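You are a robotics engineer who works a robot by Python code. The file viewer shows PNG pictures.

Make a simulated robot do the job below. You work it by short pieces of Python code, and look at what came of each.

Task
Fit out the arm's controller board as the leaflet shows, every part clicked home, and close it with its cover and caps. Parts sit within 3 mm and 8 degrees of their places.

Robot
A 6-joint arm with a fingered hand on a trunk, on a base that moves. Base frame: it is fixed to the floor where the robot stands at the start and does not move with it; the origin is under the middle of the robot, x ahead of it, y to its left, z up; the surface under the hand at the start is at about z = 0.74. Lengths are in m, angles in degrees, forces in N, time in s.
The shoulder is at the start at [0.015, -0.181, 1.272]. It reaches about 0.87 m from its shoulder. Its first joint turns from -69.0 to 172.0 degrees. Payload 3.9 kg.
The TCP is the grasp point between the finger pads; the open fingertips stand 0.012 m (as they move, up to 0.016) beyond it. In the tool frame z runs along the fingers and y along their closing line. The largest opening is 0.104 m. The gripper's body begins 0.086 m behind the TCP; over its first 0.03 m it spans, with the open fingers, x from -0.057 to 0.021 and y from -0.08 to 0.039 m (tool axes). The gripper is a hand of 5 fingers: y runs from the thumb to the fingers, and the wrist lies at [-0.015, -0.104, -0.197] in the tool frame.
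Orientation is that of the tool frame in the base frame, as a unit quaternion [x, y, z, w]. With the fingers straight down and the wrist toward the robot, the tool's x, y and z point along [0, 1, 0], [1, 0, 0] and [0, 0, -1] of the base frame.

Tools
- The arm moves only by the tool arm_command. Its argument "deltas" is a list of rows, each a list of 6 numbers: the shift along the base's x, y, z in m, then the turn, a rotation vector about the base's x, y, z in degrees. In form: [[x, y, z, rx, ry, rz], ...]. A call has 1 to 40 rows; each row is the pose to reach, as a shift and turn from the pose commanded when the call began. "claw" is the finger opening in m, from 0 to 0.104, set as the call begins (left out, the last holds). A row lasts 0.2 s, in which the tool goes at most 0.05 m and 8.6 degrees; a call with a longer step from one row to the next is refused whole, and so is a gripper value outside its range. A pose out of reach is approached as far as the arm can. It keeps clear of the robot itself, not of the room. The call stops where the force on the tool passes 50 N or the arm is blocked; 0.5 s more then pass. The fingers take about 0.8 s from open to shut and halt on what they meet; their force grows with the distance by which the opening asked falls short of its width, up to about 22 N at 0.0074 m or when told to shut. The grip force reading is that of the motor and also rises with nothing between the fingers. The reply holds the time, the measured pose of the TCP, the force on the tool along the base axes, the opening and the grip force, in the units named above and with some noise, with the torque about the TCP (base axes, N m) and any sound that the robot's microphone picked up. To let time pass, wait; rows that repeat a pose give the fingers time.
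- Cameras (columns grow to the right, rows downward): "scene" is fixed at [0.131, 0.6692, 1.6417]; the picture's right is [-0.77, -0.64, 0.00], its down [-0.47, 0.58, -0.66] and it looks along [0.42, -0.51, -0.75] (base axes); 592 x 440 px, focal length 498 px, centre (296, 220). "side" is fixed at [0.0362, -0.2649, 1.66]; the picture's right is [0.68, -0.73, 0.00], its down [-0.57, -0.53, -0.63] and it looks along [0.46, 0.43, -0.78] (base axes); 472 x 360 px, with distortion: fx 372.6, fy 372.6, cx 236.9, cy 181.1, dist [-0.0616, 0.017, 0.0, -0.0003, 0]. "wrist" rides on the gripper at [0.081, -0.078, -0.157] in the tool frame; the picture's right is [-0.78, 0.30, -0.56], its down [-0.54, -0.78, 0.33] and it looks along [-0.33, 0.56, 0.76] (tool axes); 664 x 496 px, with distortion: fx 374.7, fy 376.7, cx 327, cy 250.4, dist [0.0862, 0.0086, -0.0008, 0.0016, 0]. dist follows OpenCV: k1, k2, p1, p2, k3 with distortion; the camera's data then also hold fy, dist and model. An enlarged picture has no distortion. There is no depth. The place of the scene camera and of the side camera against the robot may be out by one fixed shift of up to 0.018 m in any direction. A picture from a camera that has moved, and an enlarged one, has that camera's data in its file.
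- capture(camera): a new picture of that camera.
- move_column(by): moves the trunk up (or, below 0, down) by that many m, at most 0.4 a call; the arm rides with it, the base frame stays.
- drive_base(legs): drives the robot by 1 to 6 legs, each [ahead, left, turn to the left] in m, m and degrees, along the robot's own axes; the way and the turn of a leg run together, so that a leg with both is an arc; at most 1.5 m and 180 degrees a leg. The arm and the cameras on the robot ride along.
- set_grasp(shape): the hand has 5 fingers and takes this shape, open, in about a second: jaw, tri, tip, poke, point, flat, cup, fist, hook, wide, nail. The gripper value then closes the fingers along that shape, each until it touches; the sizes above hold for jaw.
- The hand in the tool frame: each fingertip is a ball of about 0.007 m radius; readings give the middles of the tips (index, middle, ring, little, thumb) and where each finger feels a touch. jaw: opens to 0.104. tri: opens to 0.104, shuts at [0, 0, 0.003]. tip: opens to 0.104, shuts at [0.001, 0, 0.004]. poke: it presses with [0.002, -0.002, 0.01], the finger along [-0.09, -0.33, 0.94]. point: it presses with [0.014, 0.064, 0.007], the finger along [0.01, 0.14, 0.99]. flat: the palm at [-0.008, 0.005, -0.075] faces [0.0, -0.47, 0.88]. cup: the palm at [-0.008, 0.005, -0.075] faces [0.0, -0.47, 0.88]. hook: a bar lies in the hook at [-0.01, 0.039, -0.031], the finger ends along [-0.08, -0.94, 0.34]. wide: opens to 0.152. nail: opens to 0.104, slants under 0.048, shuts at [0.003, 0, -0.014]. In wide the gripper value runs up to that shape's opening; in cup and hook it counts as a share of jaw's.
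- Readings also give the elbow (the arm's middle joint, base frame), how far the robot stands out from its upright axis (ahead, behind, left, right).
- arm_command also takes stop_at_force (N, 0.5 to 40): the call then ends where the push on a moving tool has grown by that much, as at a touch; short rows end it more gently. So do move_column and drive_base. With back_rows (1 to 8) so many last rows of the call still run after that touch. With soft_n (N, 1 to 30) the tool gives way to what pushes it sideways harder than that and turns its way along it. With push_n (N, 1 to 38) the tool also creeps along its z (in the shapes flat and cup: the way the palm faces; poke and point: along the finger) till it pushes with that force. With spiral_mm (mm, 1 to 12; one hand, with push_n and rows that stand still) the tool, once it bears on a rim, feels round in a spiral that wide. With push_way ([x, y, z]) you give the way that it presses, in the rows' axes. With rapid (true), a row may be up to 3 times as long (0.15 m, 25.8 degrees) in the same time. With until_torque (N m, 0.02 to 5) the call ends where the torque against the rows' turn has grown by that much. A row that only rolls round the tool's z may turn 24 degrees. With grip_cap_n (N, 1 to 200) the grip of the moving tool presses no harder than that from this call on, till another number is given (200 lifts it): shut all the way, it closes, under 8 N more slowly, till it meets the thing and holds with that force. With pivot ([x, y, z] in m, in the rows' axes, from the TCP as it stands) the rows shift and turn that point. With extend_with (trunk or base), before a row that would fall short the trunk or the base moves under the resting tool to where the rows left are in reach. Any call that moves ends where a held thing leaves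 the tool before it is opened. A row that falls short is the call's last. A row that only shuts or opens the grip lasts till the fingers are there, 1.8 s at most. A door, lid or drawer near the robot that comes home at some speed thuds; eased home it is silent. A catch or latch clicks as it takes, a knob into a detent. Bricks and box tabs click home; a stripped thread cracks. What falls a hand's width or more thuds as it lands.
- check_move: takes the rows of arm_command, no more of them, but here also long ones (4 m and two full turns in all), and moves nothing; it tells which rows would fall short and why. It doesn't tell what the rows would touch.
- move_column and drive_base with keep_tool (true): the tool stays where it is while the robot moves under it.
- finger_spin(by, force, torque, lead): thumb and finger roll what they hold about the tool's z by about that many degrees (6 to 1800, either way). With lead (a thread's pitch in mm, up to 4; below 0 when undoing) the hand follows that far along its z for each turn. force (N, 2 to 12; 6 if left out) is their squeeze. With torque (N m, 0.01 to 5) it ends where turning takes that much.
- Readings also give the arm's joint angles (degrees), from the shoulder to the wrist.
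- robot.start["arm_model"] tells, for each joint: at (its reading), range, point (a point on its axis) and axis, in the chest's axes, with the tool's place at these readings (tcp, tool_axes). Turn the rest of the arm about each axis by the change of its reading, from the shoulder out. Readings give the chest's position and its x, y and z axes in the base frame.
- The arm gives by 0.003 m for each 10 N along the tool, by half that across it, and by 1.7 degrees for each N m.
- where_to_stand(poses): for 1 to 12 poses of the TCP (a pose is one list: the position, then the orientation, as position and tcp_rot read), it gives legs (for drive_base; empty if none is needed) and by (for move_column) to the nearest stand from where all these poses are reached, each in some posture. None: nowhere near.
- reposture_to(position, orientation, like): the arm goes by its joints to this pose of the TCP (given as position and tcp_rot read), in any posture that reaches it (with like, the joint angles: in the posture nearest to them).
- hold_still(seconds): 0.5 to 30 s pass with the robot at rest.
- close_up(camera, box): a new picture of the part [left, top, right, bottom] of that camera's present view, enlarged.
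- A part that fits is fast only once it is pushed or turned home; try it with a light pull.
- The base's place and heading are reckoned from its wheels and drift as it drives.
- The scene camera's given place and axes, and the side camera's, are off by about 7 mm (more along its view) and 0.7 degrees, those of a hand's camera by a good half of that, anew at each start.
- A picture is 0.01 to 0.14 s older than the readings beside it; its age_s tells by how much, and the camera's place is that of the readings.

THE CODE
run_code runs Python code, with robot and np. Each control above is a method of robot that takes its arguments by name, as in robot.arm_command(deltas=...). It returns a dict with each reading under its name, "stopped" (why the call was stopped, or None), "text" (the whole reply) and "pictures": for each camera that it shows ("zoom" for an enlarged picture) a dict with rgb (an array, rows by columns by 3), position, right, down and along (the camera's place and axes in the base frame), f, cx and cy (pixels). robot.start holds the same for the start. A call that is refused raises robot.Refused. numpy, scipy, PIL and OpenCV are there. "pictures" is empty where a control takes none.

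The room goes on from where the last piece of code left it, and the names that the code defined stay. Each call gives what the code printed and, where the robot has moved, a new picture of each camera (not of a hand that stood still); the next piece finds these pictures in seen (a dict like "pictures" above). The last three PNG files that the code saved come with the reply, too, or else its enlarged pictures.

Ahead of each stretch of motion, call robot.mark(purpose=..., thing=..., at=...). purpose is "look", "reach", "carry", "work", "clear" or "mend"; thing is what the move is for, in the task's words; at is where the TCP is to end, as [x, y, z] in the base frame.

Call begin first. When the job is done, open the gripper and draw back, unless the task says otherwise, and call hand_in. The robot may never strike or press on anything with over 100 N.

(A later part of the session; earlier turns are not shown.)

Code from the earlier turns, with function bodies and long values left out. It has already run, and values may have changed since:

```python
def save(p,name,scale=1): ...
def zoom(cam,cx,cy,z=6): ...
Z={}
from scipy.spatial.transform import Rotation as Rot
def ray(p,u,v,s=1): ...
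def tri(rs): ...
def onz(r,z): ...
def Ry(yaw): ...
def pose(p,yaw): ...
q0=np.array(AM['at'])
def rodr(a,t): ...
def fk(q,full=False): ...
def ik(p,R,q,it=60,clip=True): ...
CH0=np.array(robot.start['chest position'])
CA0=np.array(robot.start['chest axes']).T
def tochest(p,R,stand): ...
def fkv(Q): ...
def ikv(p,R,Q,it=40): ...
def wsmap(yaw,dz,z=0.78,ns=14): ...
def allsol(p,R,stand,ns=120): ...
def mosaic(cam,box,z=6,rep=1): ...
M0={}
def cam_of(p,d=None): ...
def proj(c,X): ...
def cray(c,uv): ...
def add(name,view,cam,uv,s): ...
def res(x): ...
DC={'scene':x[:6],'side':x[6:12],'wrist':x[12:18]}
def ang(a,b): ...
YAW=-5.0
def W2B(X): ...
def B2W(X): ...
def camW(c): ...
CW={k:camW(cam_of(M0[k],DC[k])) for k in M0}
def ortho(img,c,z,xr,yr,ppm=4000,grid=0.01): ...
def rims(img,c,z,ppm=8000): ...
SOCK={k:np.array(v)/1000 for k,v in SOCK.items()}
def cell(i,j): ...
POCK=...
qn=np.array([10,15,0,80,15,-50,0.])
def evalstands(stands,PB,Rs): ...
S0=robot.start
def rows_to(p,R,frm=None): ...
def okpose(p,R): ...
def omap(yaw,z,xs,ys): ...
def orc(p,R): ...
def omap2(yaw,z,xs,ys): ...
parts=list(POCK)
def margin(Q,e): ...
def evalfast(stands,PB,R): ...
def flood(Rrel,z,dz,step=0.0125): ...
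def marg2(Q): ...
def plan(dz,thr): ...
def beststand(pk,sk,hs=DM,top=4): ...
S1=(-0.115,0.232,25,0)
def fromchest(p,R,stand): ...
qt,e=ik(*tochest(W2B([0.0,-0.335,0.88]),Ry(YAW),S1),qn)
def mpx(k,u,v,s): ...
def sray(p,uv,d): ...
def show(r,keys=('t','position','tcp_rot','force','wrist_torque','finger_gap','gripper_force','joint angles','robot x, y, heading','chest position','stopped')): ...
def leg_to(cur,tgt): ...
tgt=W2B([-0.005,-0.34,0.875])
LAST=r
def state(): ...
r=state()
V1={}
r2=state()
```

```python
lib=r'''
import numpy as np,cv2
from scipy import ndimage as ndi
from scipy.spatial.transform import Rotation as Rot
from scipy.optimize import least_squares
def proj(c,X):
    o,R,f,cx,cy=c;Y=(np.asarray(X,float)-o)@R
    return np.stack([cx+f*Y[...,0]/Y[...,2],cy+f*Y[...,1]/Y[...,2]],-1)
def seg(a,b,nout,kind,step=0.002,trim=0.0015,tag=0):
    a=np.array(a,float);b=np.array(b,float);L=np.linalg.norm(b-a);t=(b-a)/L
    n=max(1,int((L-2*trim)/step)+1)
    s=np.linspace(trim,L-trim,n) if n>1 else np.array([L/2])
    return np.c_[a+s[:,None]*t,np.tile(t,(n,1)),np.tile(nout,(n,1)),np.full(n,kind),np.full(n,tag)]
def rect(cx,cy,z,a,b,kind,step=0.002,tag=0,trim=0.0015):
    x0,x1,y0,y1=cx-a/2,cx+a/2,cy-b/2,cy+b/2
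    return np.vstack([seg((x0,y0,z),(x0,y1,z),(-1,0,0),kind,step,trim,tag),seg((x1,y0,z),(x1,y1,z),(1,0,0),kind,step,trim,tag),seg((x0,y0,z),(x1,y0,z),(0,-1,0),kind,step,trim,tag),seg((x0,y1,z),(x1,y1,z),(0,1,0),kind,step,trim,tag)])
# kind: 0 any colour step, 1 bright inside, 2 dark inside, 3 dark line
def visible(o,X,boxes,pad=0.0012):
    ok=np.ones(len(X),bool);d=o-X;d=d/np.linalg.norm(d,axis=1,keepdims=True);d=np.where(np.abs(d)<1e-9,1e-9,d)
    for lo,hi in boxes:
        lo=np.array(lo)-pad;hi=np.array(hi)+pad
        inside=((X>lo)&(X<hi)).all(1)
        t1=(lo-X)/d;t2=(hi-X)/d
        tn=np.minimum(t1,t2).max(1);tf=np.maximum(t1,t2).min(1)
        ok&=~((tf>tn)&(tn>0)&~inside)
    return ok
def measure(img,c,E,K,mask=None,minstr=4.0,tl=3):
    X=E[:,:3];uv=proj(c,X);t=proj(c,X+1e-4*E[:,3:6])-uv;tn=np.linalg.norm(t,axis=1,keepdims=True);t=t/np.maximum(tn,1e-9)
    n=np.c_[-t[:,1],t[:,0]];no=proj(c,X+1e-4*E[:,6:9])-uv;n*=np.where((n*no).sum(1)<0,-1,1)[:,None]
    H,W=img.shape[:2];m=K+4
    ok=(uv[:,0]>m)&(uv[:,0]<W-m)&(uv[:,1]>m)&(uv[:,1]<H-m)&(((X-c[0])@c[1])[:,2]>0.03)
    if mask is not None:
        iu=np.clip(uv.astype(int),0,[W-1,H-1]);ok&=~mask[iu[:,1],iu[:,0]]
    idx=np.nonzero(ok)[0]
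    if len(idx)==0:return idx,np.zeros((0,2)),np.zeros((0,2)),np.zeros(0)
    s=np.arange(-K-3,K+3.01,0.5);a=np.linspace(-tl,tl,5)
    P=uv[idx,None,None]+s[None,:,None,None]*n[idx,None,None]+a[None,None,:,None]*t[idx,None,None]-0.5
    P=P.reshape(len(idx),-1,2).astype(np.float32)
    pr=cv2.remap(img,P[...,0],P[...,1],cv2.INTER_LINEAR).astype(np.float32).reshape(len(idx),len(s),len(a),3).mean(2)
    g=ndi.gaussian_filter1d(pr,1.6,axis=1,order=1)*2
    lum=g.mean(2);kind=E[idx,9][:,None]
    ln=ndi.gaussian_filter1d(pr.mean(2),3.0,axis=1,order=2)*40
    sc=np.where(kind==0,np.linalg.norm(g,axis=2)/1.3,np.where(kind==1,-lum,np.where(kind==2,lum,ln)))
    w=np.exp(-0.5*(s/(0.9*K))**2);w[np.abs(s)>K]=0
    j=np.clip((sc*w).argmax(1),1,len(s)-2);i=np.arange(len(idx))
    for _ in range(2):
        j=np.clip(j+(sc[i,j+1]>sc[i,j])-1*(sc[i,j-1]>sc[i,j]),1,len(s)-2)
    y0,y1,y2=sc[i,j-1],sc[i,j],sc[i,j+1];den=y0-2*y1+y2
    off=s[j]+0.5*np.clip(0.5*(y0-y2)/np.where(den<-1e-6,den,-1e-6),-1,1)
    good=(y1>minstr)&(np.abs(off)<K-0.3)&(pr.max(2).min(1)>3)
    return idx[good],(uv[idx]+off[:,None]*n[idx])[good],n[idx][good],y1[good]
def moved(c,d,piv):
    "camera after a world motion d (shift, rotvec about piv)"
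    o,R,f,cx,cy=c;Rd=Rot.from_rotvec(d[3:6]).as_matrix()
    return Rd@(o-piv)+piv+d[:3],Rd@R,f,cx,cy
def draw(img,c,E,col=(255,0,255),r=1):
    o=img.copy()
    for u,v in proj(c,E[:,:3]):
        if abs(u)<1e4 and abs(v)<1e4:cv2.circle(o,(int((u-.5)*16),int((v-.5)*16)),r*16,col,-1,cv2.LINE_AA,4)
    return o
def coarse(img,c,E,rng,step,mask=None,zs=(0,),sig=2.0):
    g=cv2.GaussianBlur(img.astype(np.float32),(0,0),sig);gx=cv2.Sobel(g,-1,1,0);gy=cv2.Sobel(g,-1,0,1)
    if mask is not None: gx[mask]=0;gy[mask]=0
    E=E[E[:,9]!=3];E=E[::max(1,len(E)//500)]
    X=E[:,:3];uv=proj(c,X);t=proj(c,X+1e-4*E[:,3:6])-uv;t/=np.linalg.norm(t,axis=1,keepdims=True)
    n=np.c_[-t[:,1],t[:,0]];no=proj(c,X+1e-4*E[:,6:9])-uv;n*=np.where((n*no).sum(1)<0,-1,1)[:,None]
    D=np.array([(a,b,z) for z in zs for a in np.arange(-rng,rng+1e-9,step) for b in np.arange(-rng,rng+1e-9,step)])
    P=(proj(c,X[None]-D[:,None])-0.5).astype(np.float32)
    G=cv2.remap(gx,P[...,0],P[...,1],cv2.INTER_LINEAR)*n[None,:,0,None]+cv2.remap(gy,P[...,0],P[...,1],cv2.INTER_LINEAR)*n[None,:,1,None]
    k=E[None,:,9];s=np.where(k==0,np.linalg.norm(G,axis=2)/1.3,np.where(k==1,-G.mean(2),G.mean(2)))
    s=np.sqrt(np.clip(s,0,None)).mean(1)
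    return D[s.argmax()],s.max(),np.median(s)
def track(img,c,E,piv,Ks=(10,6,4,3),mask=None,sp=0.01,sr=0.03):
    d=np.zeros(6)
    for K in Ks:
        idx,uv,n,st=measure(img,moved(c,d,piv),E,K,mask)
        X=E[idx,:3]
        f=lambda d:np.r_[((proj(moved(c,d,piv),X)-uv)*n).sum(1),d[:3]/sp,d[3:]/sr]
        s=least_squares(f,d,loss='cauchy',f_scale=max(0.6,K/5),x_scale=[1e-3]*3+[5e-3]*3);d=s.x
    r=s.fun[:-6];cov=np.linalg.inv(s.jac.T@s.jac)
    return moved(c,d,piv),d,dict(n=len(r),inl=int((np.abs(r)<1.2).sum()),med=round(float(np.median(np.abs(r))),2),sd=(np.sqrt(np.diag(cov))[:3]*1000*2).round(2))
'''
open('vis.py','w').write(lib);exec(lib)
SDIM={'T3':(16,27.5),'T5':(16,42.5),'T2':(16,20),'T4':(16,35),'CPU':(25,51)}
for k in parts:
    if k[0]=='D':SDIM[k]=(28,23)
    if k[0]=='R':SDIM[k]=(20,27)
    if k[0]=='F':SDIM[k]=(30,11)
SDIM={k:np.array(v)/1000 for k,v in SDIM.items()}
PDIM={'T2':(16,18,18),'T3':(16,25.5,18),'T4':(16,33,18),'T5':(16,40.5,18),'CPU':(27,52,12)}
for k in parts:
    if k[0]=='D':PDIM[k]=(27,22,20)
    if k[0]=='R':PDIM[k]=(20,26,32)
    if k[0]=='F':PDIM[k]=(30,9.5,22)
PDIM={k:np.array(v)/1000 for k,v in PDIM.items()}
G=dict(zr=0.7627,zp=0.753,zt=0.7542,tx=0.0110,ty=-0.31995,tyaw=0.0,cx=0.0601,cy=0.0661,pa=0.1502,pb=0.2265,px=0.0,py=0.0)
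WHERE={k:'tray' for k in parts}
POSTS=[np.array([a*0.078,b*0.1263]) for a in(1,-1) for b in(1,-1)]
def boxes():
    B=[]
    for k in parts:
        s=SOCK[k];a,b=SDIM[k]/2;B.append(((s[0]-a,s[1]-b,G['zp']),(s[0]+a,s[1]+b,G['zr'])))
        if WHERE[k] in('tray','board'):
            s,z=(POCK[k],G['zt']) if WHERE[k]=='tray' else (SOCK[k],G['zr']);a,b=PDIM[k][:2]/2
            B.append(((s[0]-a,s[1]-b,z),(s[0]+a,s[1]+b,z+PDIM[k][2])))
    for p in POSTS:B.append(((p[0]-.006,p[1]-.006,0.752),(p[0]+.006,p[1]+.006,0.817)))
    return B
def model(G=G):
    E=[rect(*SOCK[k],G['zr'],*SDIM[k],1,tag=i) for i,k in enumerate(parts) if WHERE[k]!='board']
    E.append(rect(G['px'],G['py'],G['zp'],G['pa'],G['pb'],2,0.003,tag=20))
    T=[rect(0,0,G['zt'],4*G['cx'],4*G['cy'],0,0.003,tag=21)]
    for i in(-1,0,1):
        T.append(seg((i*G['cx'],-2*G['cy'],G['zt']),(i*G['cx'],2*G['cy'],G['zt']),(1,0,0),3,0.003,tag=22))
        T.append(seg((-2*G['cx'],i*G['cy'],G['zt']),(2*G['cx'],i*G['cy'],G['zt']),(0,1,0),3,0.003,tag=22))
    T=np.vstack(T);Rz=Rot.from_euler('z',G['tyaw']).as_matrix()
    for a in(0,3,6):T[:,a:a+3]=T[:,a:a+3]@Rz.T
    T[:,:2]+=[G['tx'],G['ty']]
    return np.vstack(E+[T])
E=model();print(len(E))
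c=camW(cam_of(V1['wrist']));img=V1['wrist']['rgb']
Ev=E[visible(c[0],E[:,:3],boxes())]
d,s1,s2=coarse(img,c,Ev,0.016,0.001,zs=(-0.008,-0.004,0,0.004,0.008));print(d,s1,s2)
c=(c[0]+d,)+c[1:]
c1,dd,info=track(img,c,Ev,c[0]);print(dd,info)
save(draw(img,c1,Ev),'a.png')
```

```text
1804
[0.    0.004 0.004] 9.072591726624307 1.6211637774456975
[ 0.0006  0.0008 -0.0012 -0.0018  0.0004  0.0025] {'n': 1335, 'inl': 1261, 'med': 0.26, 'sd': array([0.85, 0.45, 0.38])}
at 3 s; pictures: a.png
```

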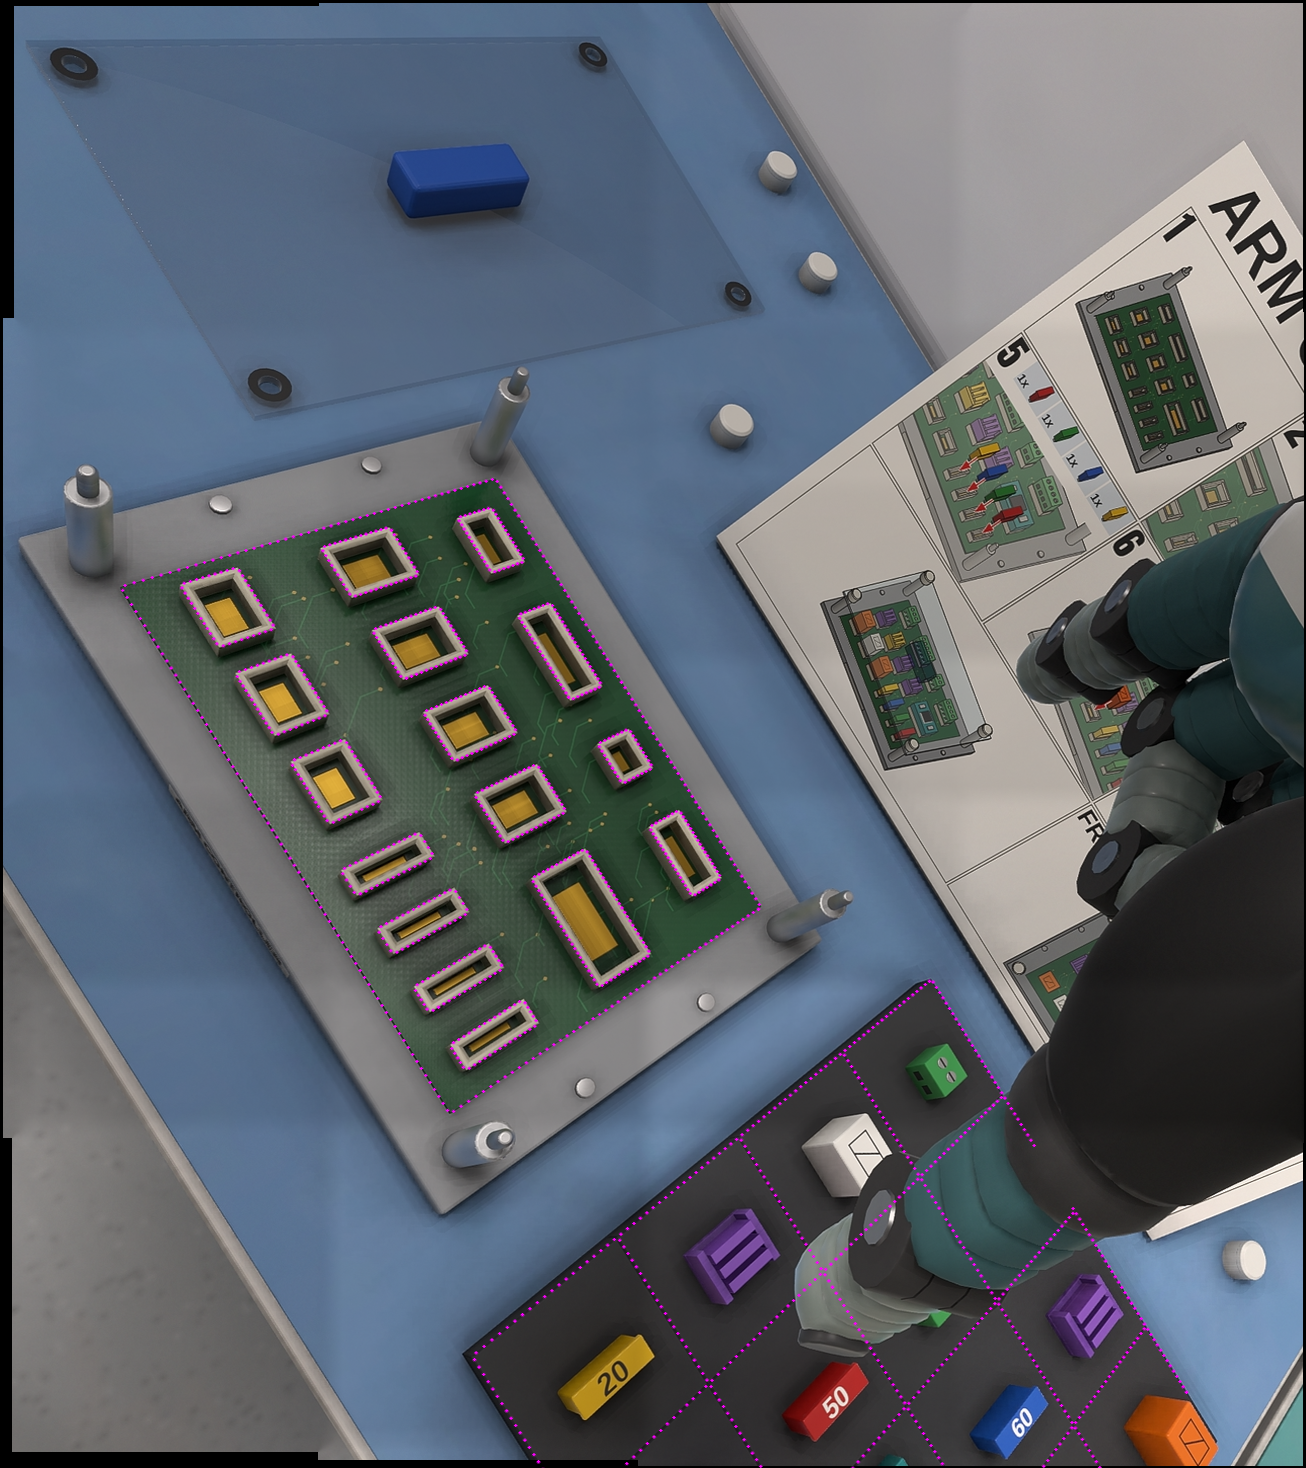

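```python
V1['c']=c1;V1['read']=LAST
tgt=W2B([-0.005,-0.345,0.872])
like=ik(*tochest(tgt,Ry(YAW),(-0.1152,0.2321,24.7,0)),qn)[0];print(like)
r=robot.reposture_to(position=list(map(float,tgt)),orientation=list(map(float,Rot.from_matrix(Ry(YAW)).as_quat())),like=list(map(float,like)))
print(r['text']);LAST=r;print(tgt)
```

```text
[-11.4567  58.5019   0.      99.5858  30.2068 -54.9653  48.1189]
t: 6.4
position: [0.49, -0.0845, 0.8693]
tcp_rot: [0.736, 0.677, 0.0, 0.002]
force: [-0.4, -0.3, 0.0]
wrist_torque: [0.01, 0.02, -0.03]
finger_gap: 0.0984
gripper_force: 0.1
shape: tip
fingertips: [[-0.0004, 0.0581, 0.0018], [-0.0086, -0.0028, -0.0468], [-0.0258, -0.0068, -0.0546], [-0.0359, -0.0088, -0.0616], [0.001, -0.0603, 0.0018]]
joint angles: [-11.1, 58.2, 0.0, 99.8, 29.5, -55.5, 48.0]
elbow: [0.0853, -0.1866, 1.0946]
trunk travel left (down, up): [-0.375, 0.082]
robot x, y, heading: [-0.1152, 0.2321, 24.7]
stands out: [0.478, 0.314, 0.29, 0.607]
chest position: [-0.1363, 0.2164, 1.2707]
chest axes: [[0.9076, 0.4193, -0.0194], [-0.4193, 0.9078, 0.004], [0.0193, 0.0045, 0.9998]]
[ 0.4884 -0.084   0.872 ]
at 6 s; pictures: scene, wrist, side
```

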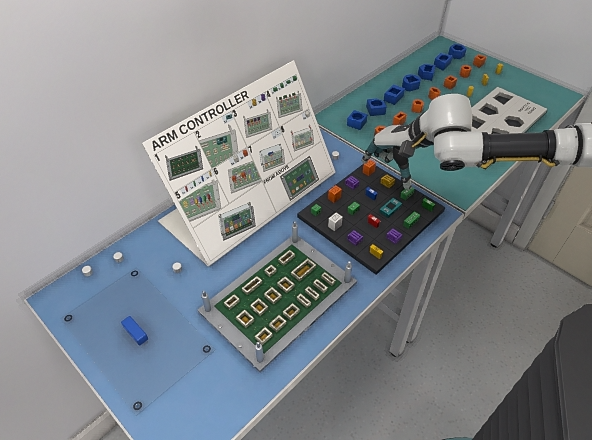

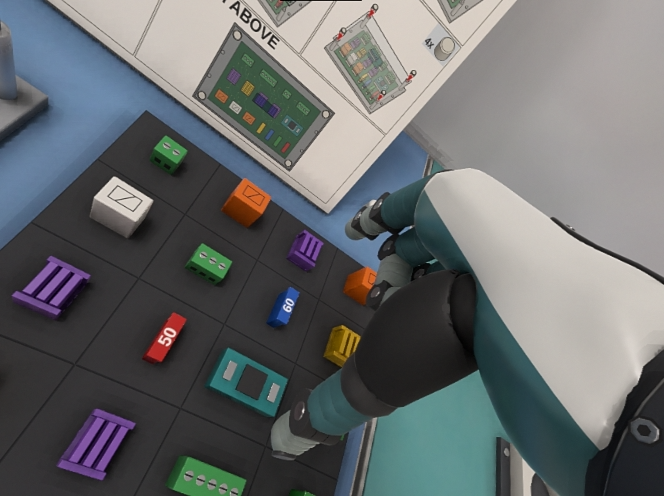

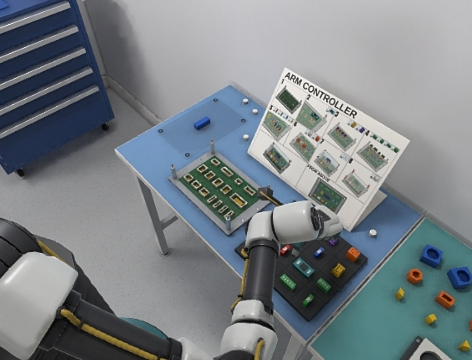

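```python
V2={'read':LAST}
V2['wrist']=mosaic('wrist',[0,90,420,496],z=3)
V2['scene']=zoom('scene',392,175,6)
V2['leaf']=zoom('wrist',265,98,3.3)
print(V2['wrist']['position'],seen['wrist']['position'])
c=camW(cam_of(V2['wrist']));img=V2['wrist']['rgb']
Ev=E[visible(c[0],E[:,:3],boxes())]
c=(c[0]+[0.0006,0.0048,0.0028],)+c[1:]
c2,dd,info=track(img,c,Ev,c[0],Ks=(20,12,6,4,3));print(dd,info);V2['c']=c2
save(draw(img,c2,Ev),'a.png');save(V2['scene'],'b.png',2);save(V2['leaf'],'c.png',1.8)
```

```text
[0.416  0.0032 1.026 ] [0.416  0.0032 1.026 ]
[ 0.0036  0.0037 -0.0008 -0.0005  0.0026  0.0013] {'n': 573, 'inl': 565, 'med': 0.18, 'sd': array([0.38, 0.39, 0.27])}
at 6 s; pictures: a.png, b.png, c.png
```

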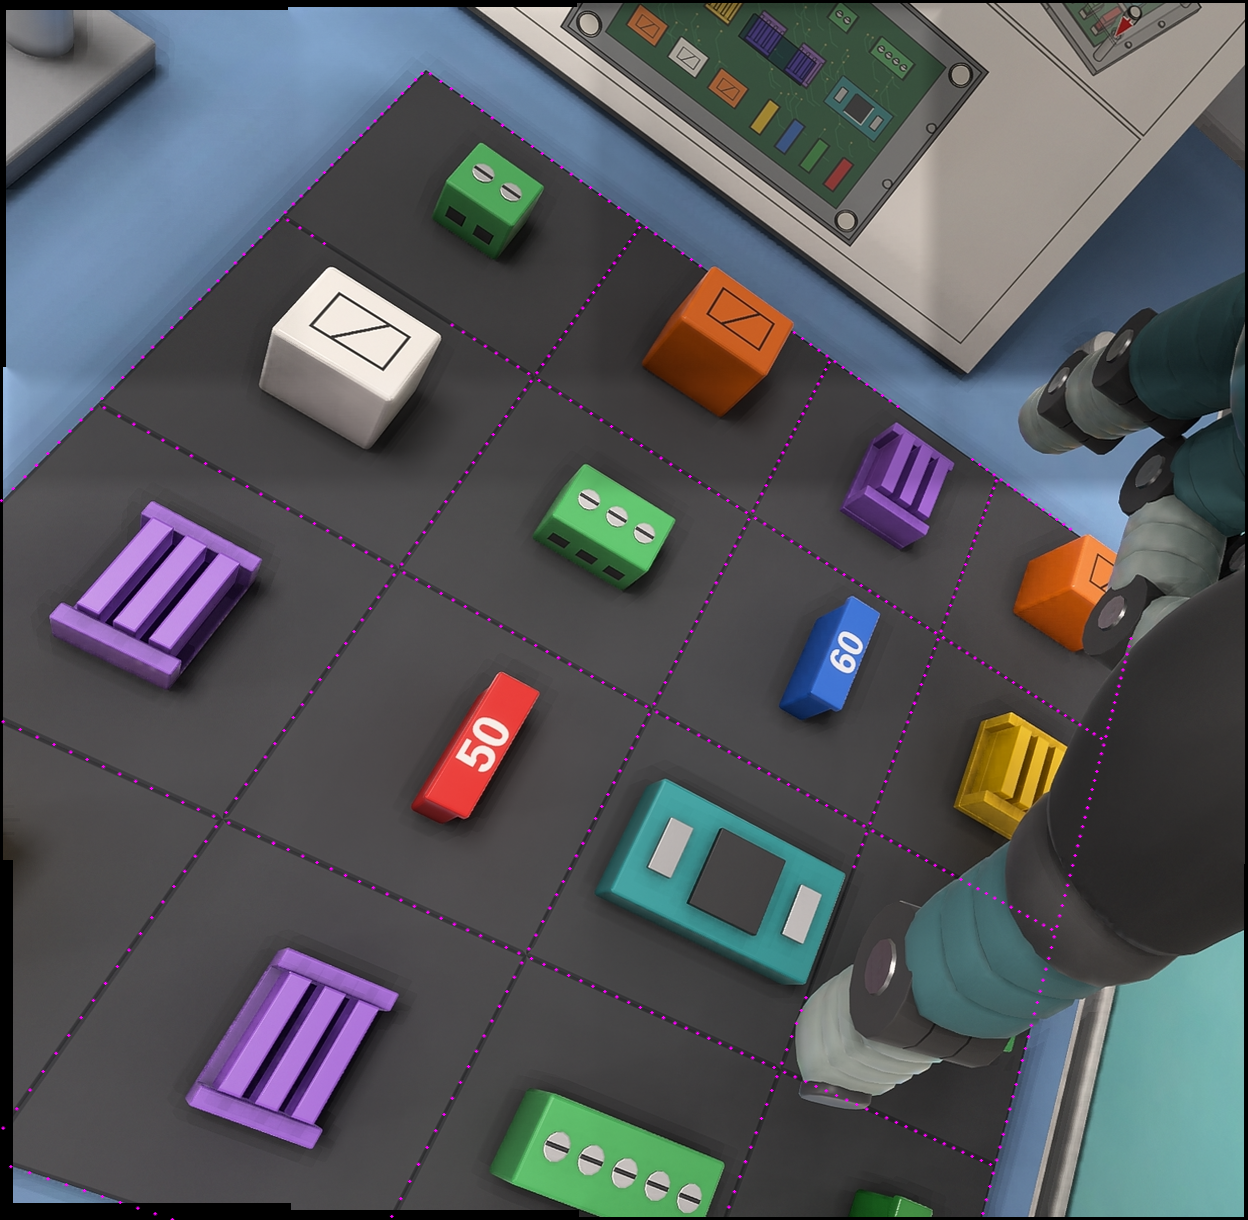

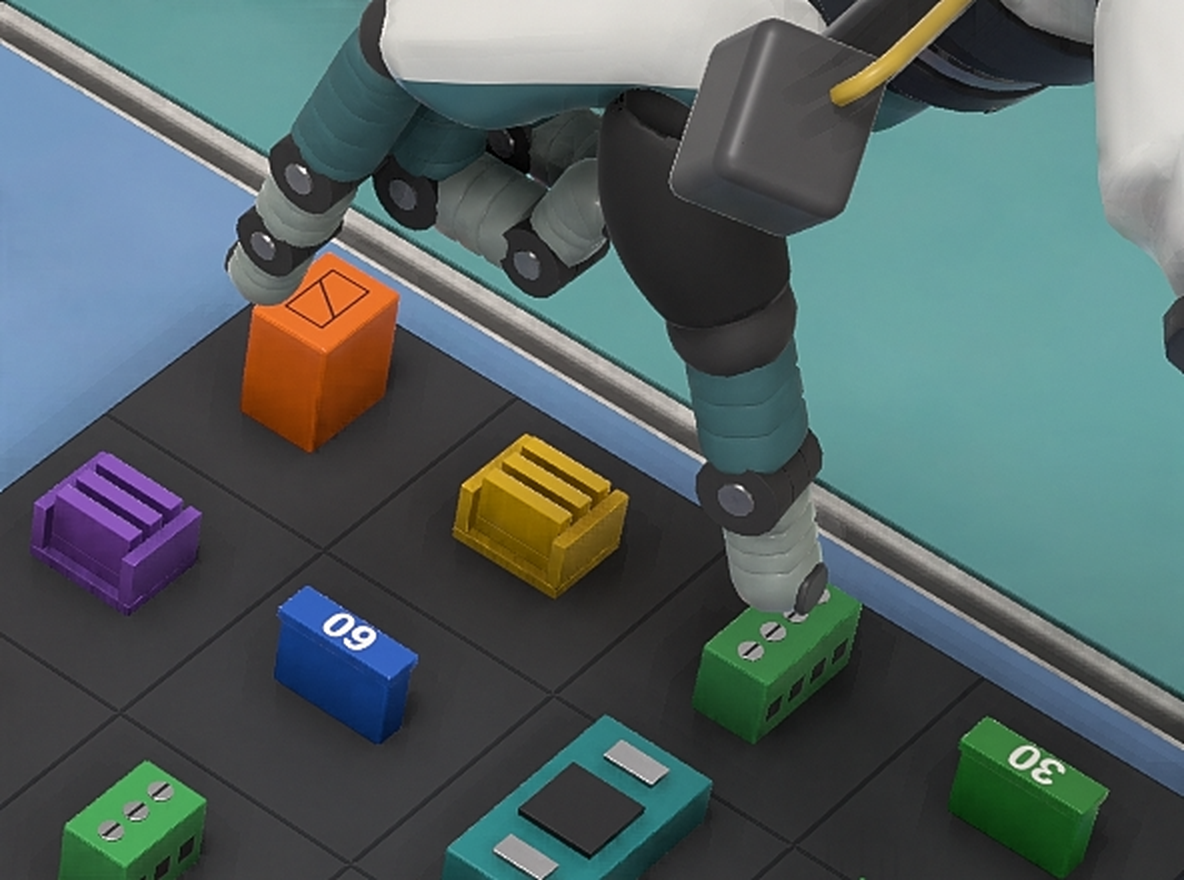

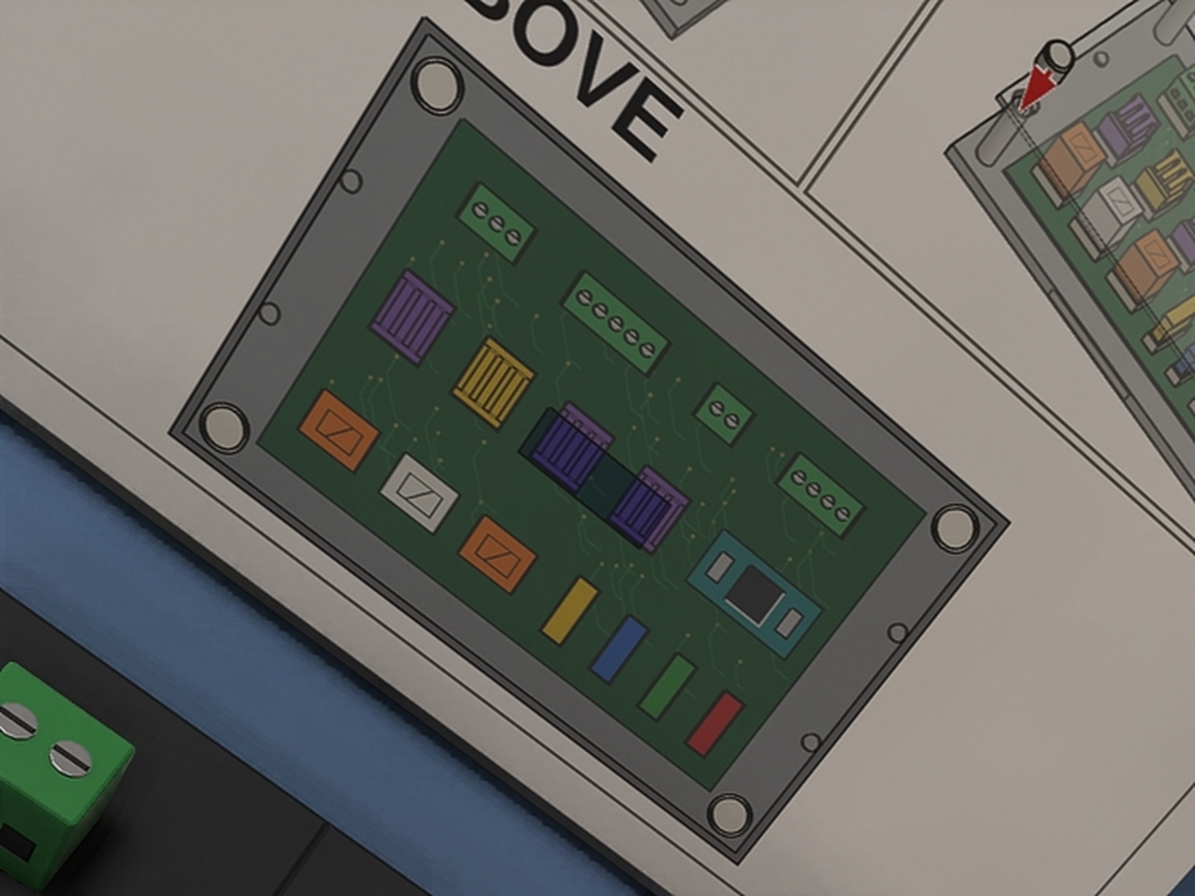

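```python
def model_p(G,dS):
    global SOCK
    old=SOCK;SOCK={k:old[k]+dS[i] for i,k in enumerate(parts)}
    try: return model(G)
    finally: SOCK=old
views=[('scene',M0['scene']['rgb'],CW['scene']),('side',M0['side']['rgb'],CW['side']),('w0',M0['wrist']['rgb'],CW['wrist']),('w1',V1['wrist']['rgb'],V1['c']),('w2',V2['wrist']['rgb'],V2['c'])]
gk=['zp','zt','tx','ty','tyaw','cx','cy','px','py']
E0=model(G);Jg=[]
for k in gk:
    g=dict(G);g[k]+=1e-6;Jg.append((model(g)[:,:3]-E0[:,:3])/1e-6)
Jg=np.array(Jg);tag=E0[:,10].astype(int)
def Xof(x):
    X=E0[:,:3]+np.tensordot(x[:9],Jg,1);dS=x[9:41].reshape(16,2);m=tag<16
    X[m,:2]+=dS[tag[m]];return X
x=np.zeros(41+6*len(views));B=boxes()
for K in(5,3,3):
    Ec=E0.copy();Ec[:,:3]=Xof(x);ms=[]
    for i,(n,img,c) in enumerate(views):
        cc=moved(c,x[41+6*i:47+6*i],c[0]);vi=np.nonzero(visible(cc[0],Ec[:,:3],B)&(tag!=21))[0]
        idx,uv,nn,st=measure(img,cc,Ec[vi],K);ms.append((vi[idx],uv,nn))
    def f(x):
        X=Xof(x);r=[]
        for i,(n,img,c) in enumerate(views):
            idx,uv,nn=ms[i];r.append(((proj(moved(c,x[41+6*i:47+6*i],c[0]),X[idx])-uv)*nn).sum(1))
        return np.r_[np.concatenate(r),x[9:41]/0.0005,x[41:]/0.05]
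    s=least_squares(f,x,loss='cauchy',f_scale=0.6,x_scale=1e-3);x=s.x
o=0
for (n,_,_),m in zip(views,ms): r=s.fun[o:o+len(m[0])];o+=len(r);print(n,len(r),np.median(np.abs(r)).round(3))
print(dict(zip(gk,(x[:9]*1000).round(2))));print((x[9:41].reshape(16,2)*1000).round(2).T);print((x[41:].reshape(-1,6)*1000).round(2))
for k,v in zip(gk,x[:9]):G[k]+=v
for i,k in enumerate(parts):SOCK[k]=SOCK[k]+x[9+2*i:11+2*i]
CV={n:moved(c,x[41+6*i:47+6*i],c[0]) for i,(n,img,c) in enumerate(views)}
IM={n:img for n,img,c in views}
print(G);print({k:(v*1000).round(2).tolist() for k,v in SOCK.items()})
```

```text
scene 1400 0.09
side 1420 0.107
w0 105 0.016
w1 1190 0.14
w2 443 0.082
{'zp': np.float64(-0.61), 'zt': np.float64(1.38), 'tx': np.float64(-1.34), 'ty': np.float64(1.7), 'tyaw': np.float64(0.09), 'cx': np.float64(-0.31), 'cy': np.float64(-0.32), 'px': np.float64(-0.11), 'py': np.float64(-0.05)}
[[-0.51  0.29 -0.12  0.26  0.27 -0.53  0.24 -0.11 -0.11  0.26 -0.17 -0.51  0.25 -0.11 -0.52  0.25]
 [-0.02 -0.26  0.06  0.02 -0.14 -0.53  0.29 -0.24 -0.4   0.46  0.32  0.23  0.17 -0.09 -0.3   0.37]]
[[ 6.94  2.28 -5.12 -3.98  3.91 -2.6 ]
 [ 4.58  4.55 -2.42 -1.19  3.65 -1.24]
 [-2.23  3.41 -1.4  -1.38 -1.48 -6.49]
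 [ 1.6   0.65 -0.94 -0.28  2.94 -1.64]
 [-0.83  1.84 -0.31 -1.71 -0.18 -0.43]]
{'zr': 0.7627, 'zp': np.float64(0.752393562946339), 'zt': np.float64(0.7555802282106431), 'tx': np.float64(0.009663977505123569), 'ty': np.float64(-0.3182521243788748), 'tyaw': np.float64(9.493331042028764e-05), 'cx': np.float64(0.059793264064134974), 'cy': np.float64(0.06577515385211713), 'pa': 0.1502, 'pb': 0.2265, 'px': np.float64(-0.00011240085810745464), 'py': np.float64(-4.72786981833549e-05)}
{'T3': [52.77, 82.87], 'T5': [52.78, 27.0], 'T2': [52.79, -25.92], 'T4': [52.79, -74.87], 'D1': [3.94, 89.9], 'D2': [3.94, 51.96], 'D3': [3.94, 14.01], 'D4': [3.93, -23.94], 'CPU': [3.93, -77.88], 'R1': [-49.91, 89.94], 'R2': [-49.93, 51.96], 'R3': [-49.94, 14.02], 'Fy': [-49.95, -21.93], 'Fb': [-49.96, -46.91], 'Fg': [-49.95, -71.88], 'Fr': [-49.94, -96.84]}
at 6 s; pictures: none, as the robot has not moved
```

```python
SOCK={k:np.round(v*1000*1.0012)/1000 for k,v in SOCK.items()};print({k:(v*1000).tolist() for k,v in SOCK.items()})
G.update(cx=0.06,cy=0.066,pa=0.150,pb=0.226,px=0,py=0)
views=[(n,IM[n],CV[n]) for n in CV]
gk=['zp','zt','tx','ty','tyaw','pa','pb']
E0=model(G);Jg=[]
for k in gk:
    g=dict(G);g[k]+=1e-7;Jg.append((model(g)[:,:3]-E0[:,:3])/1e-7 if len(model(g))==len(E0) else None)
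print([j is None for j in Jg])
keep=[i for i,j in enumerate(Jg) if j is not None];gk=[gk[i] for i in keep];Jg=np.array([Jg[i] for i in keep]);tag=E0[:,10].astype(int);ng=len(gk)
x=np.zeros(ng+6*len(views))
for K in(5,3,3):
    Ec=E0.copy();Ec[:,:3]+=np.tensordot(x[:ng],Jg,1);ms=[]
    for i,(n,img,c) in enumerate(views):
        cc=moved(c,x[ng+6*i:ng+6+6*i],c[0]);vi=np.nonzero(visible(cc[0],Ec[:,:3],B)&(tag!=21))[0]
        idx,uv,nn,st=measure(img,cc,Ec[vi],K);ms.append((vi[idx],uv,nn))
    def f(x):
        X=E0[:,:3]+np.tensordot(x[:ng],Jg,1);r=[]
        for i,(n,img,c) in enumerate(views):
            idx,uv,nn=ms[i];r.append(((proj(moved(c,x[ng+6*i:ng+6+6*i],c[0]),X[idx])-uv)*nn).sum(1))
        return np.r_[np.concatenate(r),x[ng:]/0.05]
    s=least_squares(f,x,loss='cauchy',f_scale=0.6,x_scale=1e-3);x=s.x
o=0
for (n,_,_),m in zip(views,ms): r=s.fun[o:o+len(m[0])];o+=len(r);print(n,len(r),np.median(np.abs(r)).round(3))
for k,v in zip(gk,x[:ng]):G[k]=float(G[k]+v)
CV={n:moved(c,x[ng+6*i:ng+6+6*i],c[0]) for i,(n,img,c) in enumerate(views)}
print(G)
CELL={'T2':(0,0),'R1':(0,1),'D4':(0,2),'R3':(0,3),'R2':(1,0),'T3':(1,1),'Fb':(1,2),'D2':(1,3),'D1':(2,0),'Fr':(2,1),'CPU':(2,2),'T4':(2,3),'Fy':(3,0),'D3':(3,1),'T5':(3,2),'Fg':(3,3)}
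POCK={k:np.array([G['tx']+(1.5-i)*G['cx'],G['ty']+(1.5-j)*G['cy']]) for k,(i,j) in CELL.items()}
def crop(img,c,X,half,out=380,E=None):
    u,v=proj(c,X);s=c[2]/((np.array(X)-c[0])@c[1][:,2])*half;k=out/(2*s)
    M=np.array([[k,0,out/2-k*u+0.5*k-0.5],[0,k,out/2-k*v+0.5*k-0.5]])
    o=cv2.warpAffine(img,M,(out,out),flags=cv2.INTER_CUBIC)
    c2=(c[0],c[1],c[2]*k,out/2+k*(c[3]-u),out/2+k*(c[4]-v))
    return (draw(o,c2,E) if E is not None else o),c2
def boxedges(o,lo,hi,step=0.0015,trim=0.002,bottom=True):
    lo=np.array(lo,float);hi=np.array(hi,float);out=[]
    for ax in range(3):
        a,b=[i for i in range(3) if i!=ax]
        for sa in(0,1):
            for sb in(0,1):
                p=lo.copy();p[a]=(lo,hi)[sa][a];p[b]=(lo,hi)[sb][b];q=p.copy();q[ax]=hi[ax]
                fa=(o[a]-p[a])*(2*sa-1)>0;fb=(o[b]-p[b])*(2*sb-1)>0
                if not(fa or fb):continue
                if not bottom and b==2 and sb==0:continue
                n=np.zeros(3);n[a]=2*sa-1;n[b]=2*sb-1
                if hi[ax]-lo[ax]>2*trim*0.9: out.append(seg(p,q,n,0,step,min(trim,(hi[ax]-lo[ax])/2),tag=int(fa and fb)))
    return np.vstack(out)
rows=[]
for n in('scene','side','w2'):
    ims=[]
    for k in('CPU','D1','T3','Fr','R2'):
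        a,b,h=PDIM[k];P=np.r_[POCK[k],G['zt']]
        Eb=boxedges(CV[n][0],P-[a/2,b/2,0],P+[a/2,b/2,h])
        ims.append(crop(IM[n],CV[n],P+[0,0,h/2],0.032 if k=='CPU' else 0.026,330,Eb)[0])
    rows.append(np.hstack(ims))
save(np.vstack(rows),'a.png')
```

```text
{'T3': [53.0, 83.0], 'T5': [53.0, 27.0], 'T2': [53.0, -26.0], 'T4': [53.0, -75.0], 'D1': [4.0, 90.0], 'D2': [4.0, 52.0], 'D3': [4.0, 14.0], 'D4': [4.0, -24.0], 'CPU': [4.0, -78.0], 'R1': [-50.0, 90.0], 'R2': [-50.0, 52.0], 'R3': [-50.0, 14.0], 'Fy': [-50.0, -22.0], 'Fb': [-50.0, -47.0], 'Fg': [-50.0, -72.0], 'Fr': [-50.0, -97.0]}
[False, False, False, False, False, True, False]
scene 1401 0.091
side 1419 0.107
w0 105 0.017
w1 1187 0.133
w2 442 0.083
{'zr': 0.7627, 'zp': 0.752629674314438, 'zt': 0.7550653720484879, 'tx': 0.010039758789024324, 'ty': -0.3189710627160457, 'tyaw': 6.499452040256972e-05, 'cx': 0.06, 'cy': 0.066, 'pa': 0.15, 'pb': 0.2264891460957387, 'px': 0, 'py': 0}
at 6 s; pictures: a.png
```

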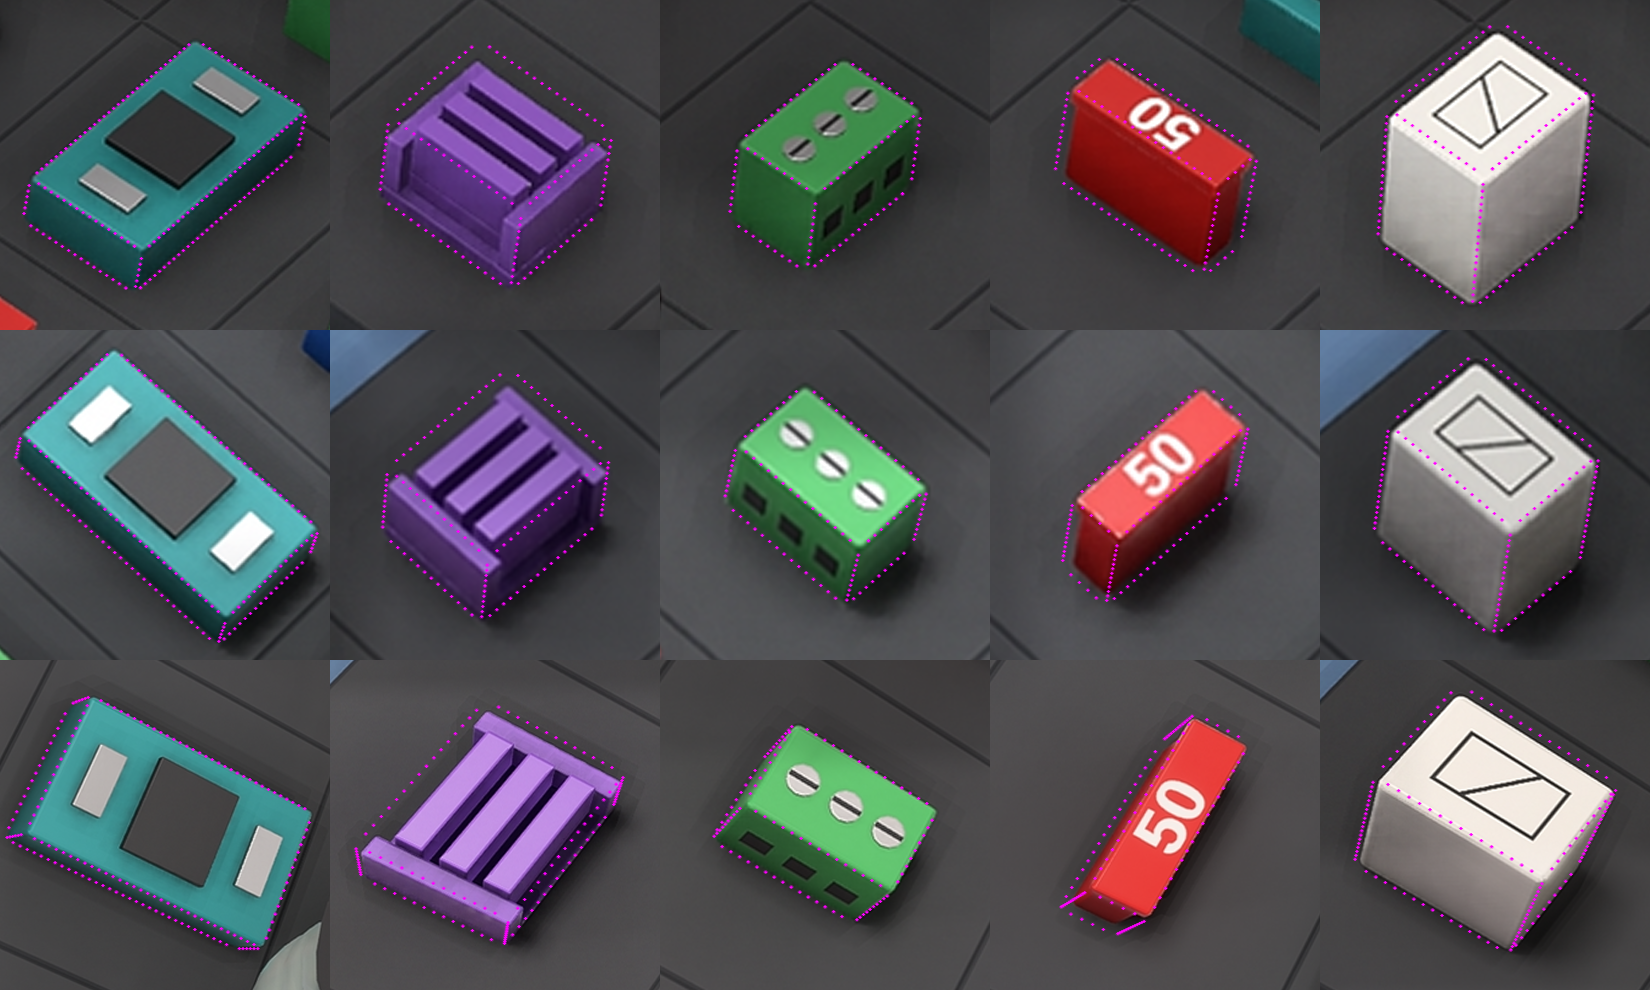

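```python
lib2=r'''
def bx(cx,cy,a,b,z0,z1): return np.array([[cx-a/2,cy-b/2,z0],[cx+a/2,cy+b/2,z1]])/1000
def shape(k,p):
    if k=='CPU': return [bx(0,0,p[0],p[1],0,p[2]),bx(0,0,p[3],p[3],p[2],p[4]),bx(0,p[5],p[6],p[7],p[2],p[8]),bx(0,-p[5],p[6],p[7],p[2],p[8])]
    if k[0]=='T':
        n=int(k[1]);return [bx(0,0,p[0],p[1]+p[3]*n,0,p[2])]+[bx(-p[0]/2-0.1,p[3]*(i-(n-1)/2),0.2,p[4],p[5],p[6]) for i in range(n)]
    if k[0]=='R': return [bx(0,0,p[0],p[1],0,p[2])]
    if k[0]=='F': return [bx(0,0,p[0],p[1],0,p[2]),bx(0,0,p[3],p[4],p[2],p[5])]
    if k[0]=='D': return [bx(s*(p[0]-p[3])/2,0,p[3],p[1],0,p[2]) for s in(1,-1)]+[bx(0,s*p[4],p[5],p[6],p[8],p[7]) for s in(-1,0,1)]+[bx(0,0,p[0]-2*p[3],p[1],0,p[8])]
def samples(o,BX,step=0.001,trim=0.0015):
    "visible edge samples of a set of boxes seen from o: box index, weights between lo and hi, tangent, outward, crease"
    out=[]
    for ib,(lo,hi) in enumerate(BX):
        for ax in range(3):
            L=hi[ax]-lo[ax]
            if L<0.003:continue
            a,b=[i for i in range(3) if i!=ax]
            tr=min(trim,L/4);fr=np.linspace(tr/L,1-tr/L,max(2,int(L/step)))
            for sa in(0,1):
                for sb in(0,1):
                    fa=(o[a]-(lo,hi)[sa][a])*(2*sa-1)>0;fb=(o[b]-(lo,hi)[sb][b])*(2*sb-1)>0
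                    if not(fa or fb):continue
                    w=np.zeros((len(fr),3));w[:,ax]=fr;w[:,a]=sa;w[:,b]=sb
                    t=np.zeros(3);t[ax]=1;n=np.zeros(3);n[a]=2*sa-1;n[b]=2*sb-1
                    X=lo+w*(hi-lo)
                    ok=visible(o,X+n*0.00025,[B for j,B in enumerate(BX) if j!=ib],0.0001)
                    for j,(l2,h2) in enumerate(BX):
                        if j!=ib and not(b==2 and sb==0 and not(fa and fb)): ok&=~((X>l2-1e-5)&(X<h2+1e-5)).all(1)
                    m=int(ok.sum())
                    out.append(np.c_[np.full(m,ib),w[ok],np.tile(t,(m,1)),np.tile(n,(m,1)),np.full(m,int(fa and fb))])
    return np.vstack(out)
def sampX(S,BX):
    BX=np.array(BX)[S[:,0].astype(int)];return BX[:,0]+S[:,1:4]*(BX[:,1]-BX[:,0])
def sampE(S,BX,R=np.eye(3),t=np.zeros(3)):
    return np.c_[sampX(S,BX)@R.T+t,S[:,4:7]@R.T,S[:,7:10]@R.T,np.zeros(len(S)),S[:,10]]
'''
open('vis.py','a').write(lib2);exec(lib2)
PP={'C':[26,51,11.5,18,13,18,12,6,12.5],'T':[15.6,2.6,17,7.5,4.5,4,9],'R':[19.4,25.4,30.5],'F':[28,8,18,30,9.5,21],'D':[27,22,16.5,3,6.3,19,4,19,3]}
PP={k:np.array(v,float) for k,v in PP.items()}
POFF={}
for ty in PP:
    ks=[k for k in parts if k[0]==ty];np_=len(PP[ty]);x=np.r_[PP[ty],np.zeros(2*len(ks))]
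    for Kmm in(1.3,0.8,0.6):
        ms=[]
        for ik_,k in enumerate(ks):
            for n in CV:
                c=CV[n];t=np.r_[POCK[k]+x[np_+2*ik_:np_+2*ik_+2]/1000,G['zt']];BX=shape(k,x[:np_])
                S=samples(c[0]-t,BX);K=max(2.5,Kmm/1000*c[2]/np.linalg.norm(c[0]-t))
                idx,uv,nn,st=measure(IM[n],c,sampE(S,BX,t=t),K,tl=1.5)
                if len(idx)>20:ms.append((k,ik_,c,S[idx],uv,nn))
        def f(x):
            r=[((proj(c,sampX(S,shape(k,x[:np_]))+np.r_[POCK[k]+x[np_+2*i:np_+2*i+2]/1000,G['zt']])-uv)*nn).sum(1) for k,i,c,S,uv,nn in ms]
            return np.r_[np.concatenate(r),(x[:np_]-PP[ty])/2,x[np_:]]
        s=least_squares(f,x,loss='cauchy',f_scale=0.6);x=s.x
    print(ty,x[:np_].round(2),dict(zip(ks,x[np_:].reshape(-1,2).round(2).tolist())),np.median(np.abs(s.fun)).round(2));PP[ty]=x[:np_]
rows=[]
for n in('scene','side','w2'):
    ims=[]
    for k in('CPU','D1','T3','Fr','R2'):
        P=np.r_[POCK[k],G['zt']];BX=shape(k,PP[k[0]])
        ims.append(crop(IM[n],CV[n],P+[0,0,PDIM[k][2]/2],0.032 if k=='CPU' else 0.026,330,sampE(samples(CV[n][0]-P,BX),BX,t=P))[0])
    rows.append(np.hstack(ims))
save(np.vstack(rows),'a.png')
```

```text
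C [26.66 51.45 11.93 18.34 13.16 17.98 11.71  5.84 13.41] {'CPU': [0.17, -0.12]} 0.3
T [15.78  2.63 17.59  7.48  4.57  5.19 10.04] {'T2': [0.09, -0.15], 'T3': [0.16, -0.13], 'T4': [0.2, -0.19], 'T5': [0.2, -0.15]} 0.2
R [19.68 25.41 29.15] {'R1': [0.21, -0.07], 'R3': [0.17, -0.2], 'R2': [0.23, -0.23]} 0.43
F [27.69  7.16 20.87 28.87  9.44 20.87] {'Fb': [0.09, -0.06], 'Fr': [0.14, 0.01], 'Fy': [0.09, -0.08], 'Fg': [0.24, -0.04]} 0.23
D [26.86 21.83 14.71  3.09  6.49 19.99  3.99 17.85  2.54] {'D4': [0.12, -0.12], 'D2': [0.16, -0.14], 'D1': [0.23, -0.18], 'D3': [0.21, -0.24]} 0.24
at 6 s; pictures: a.png
```

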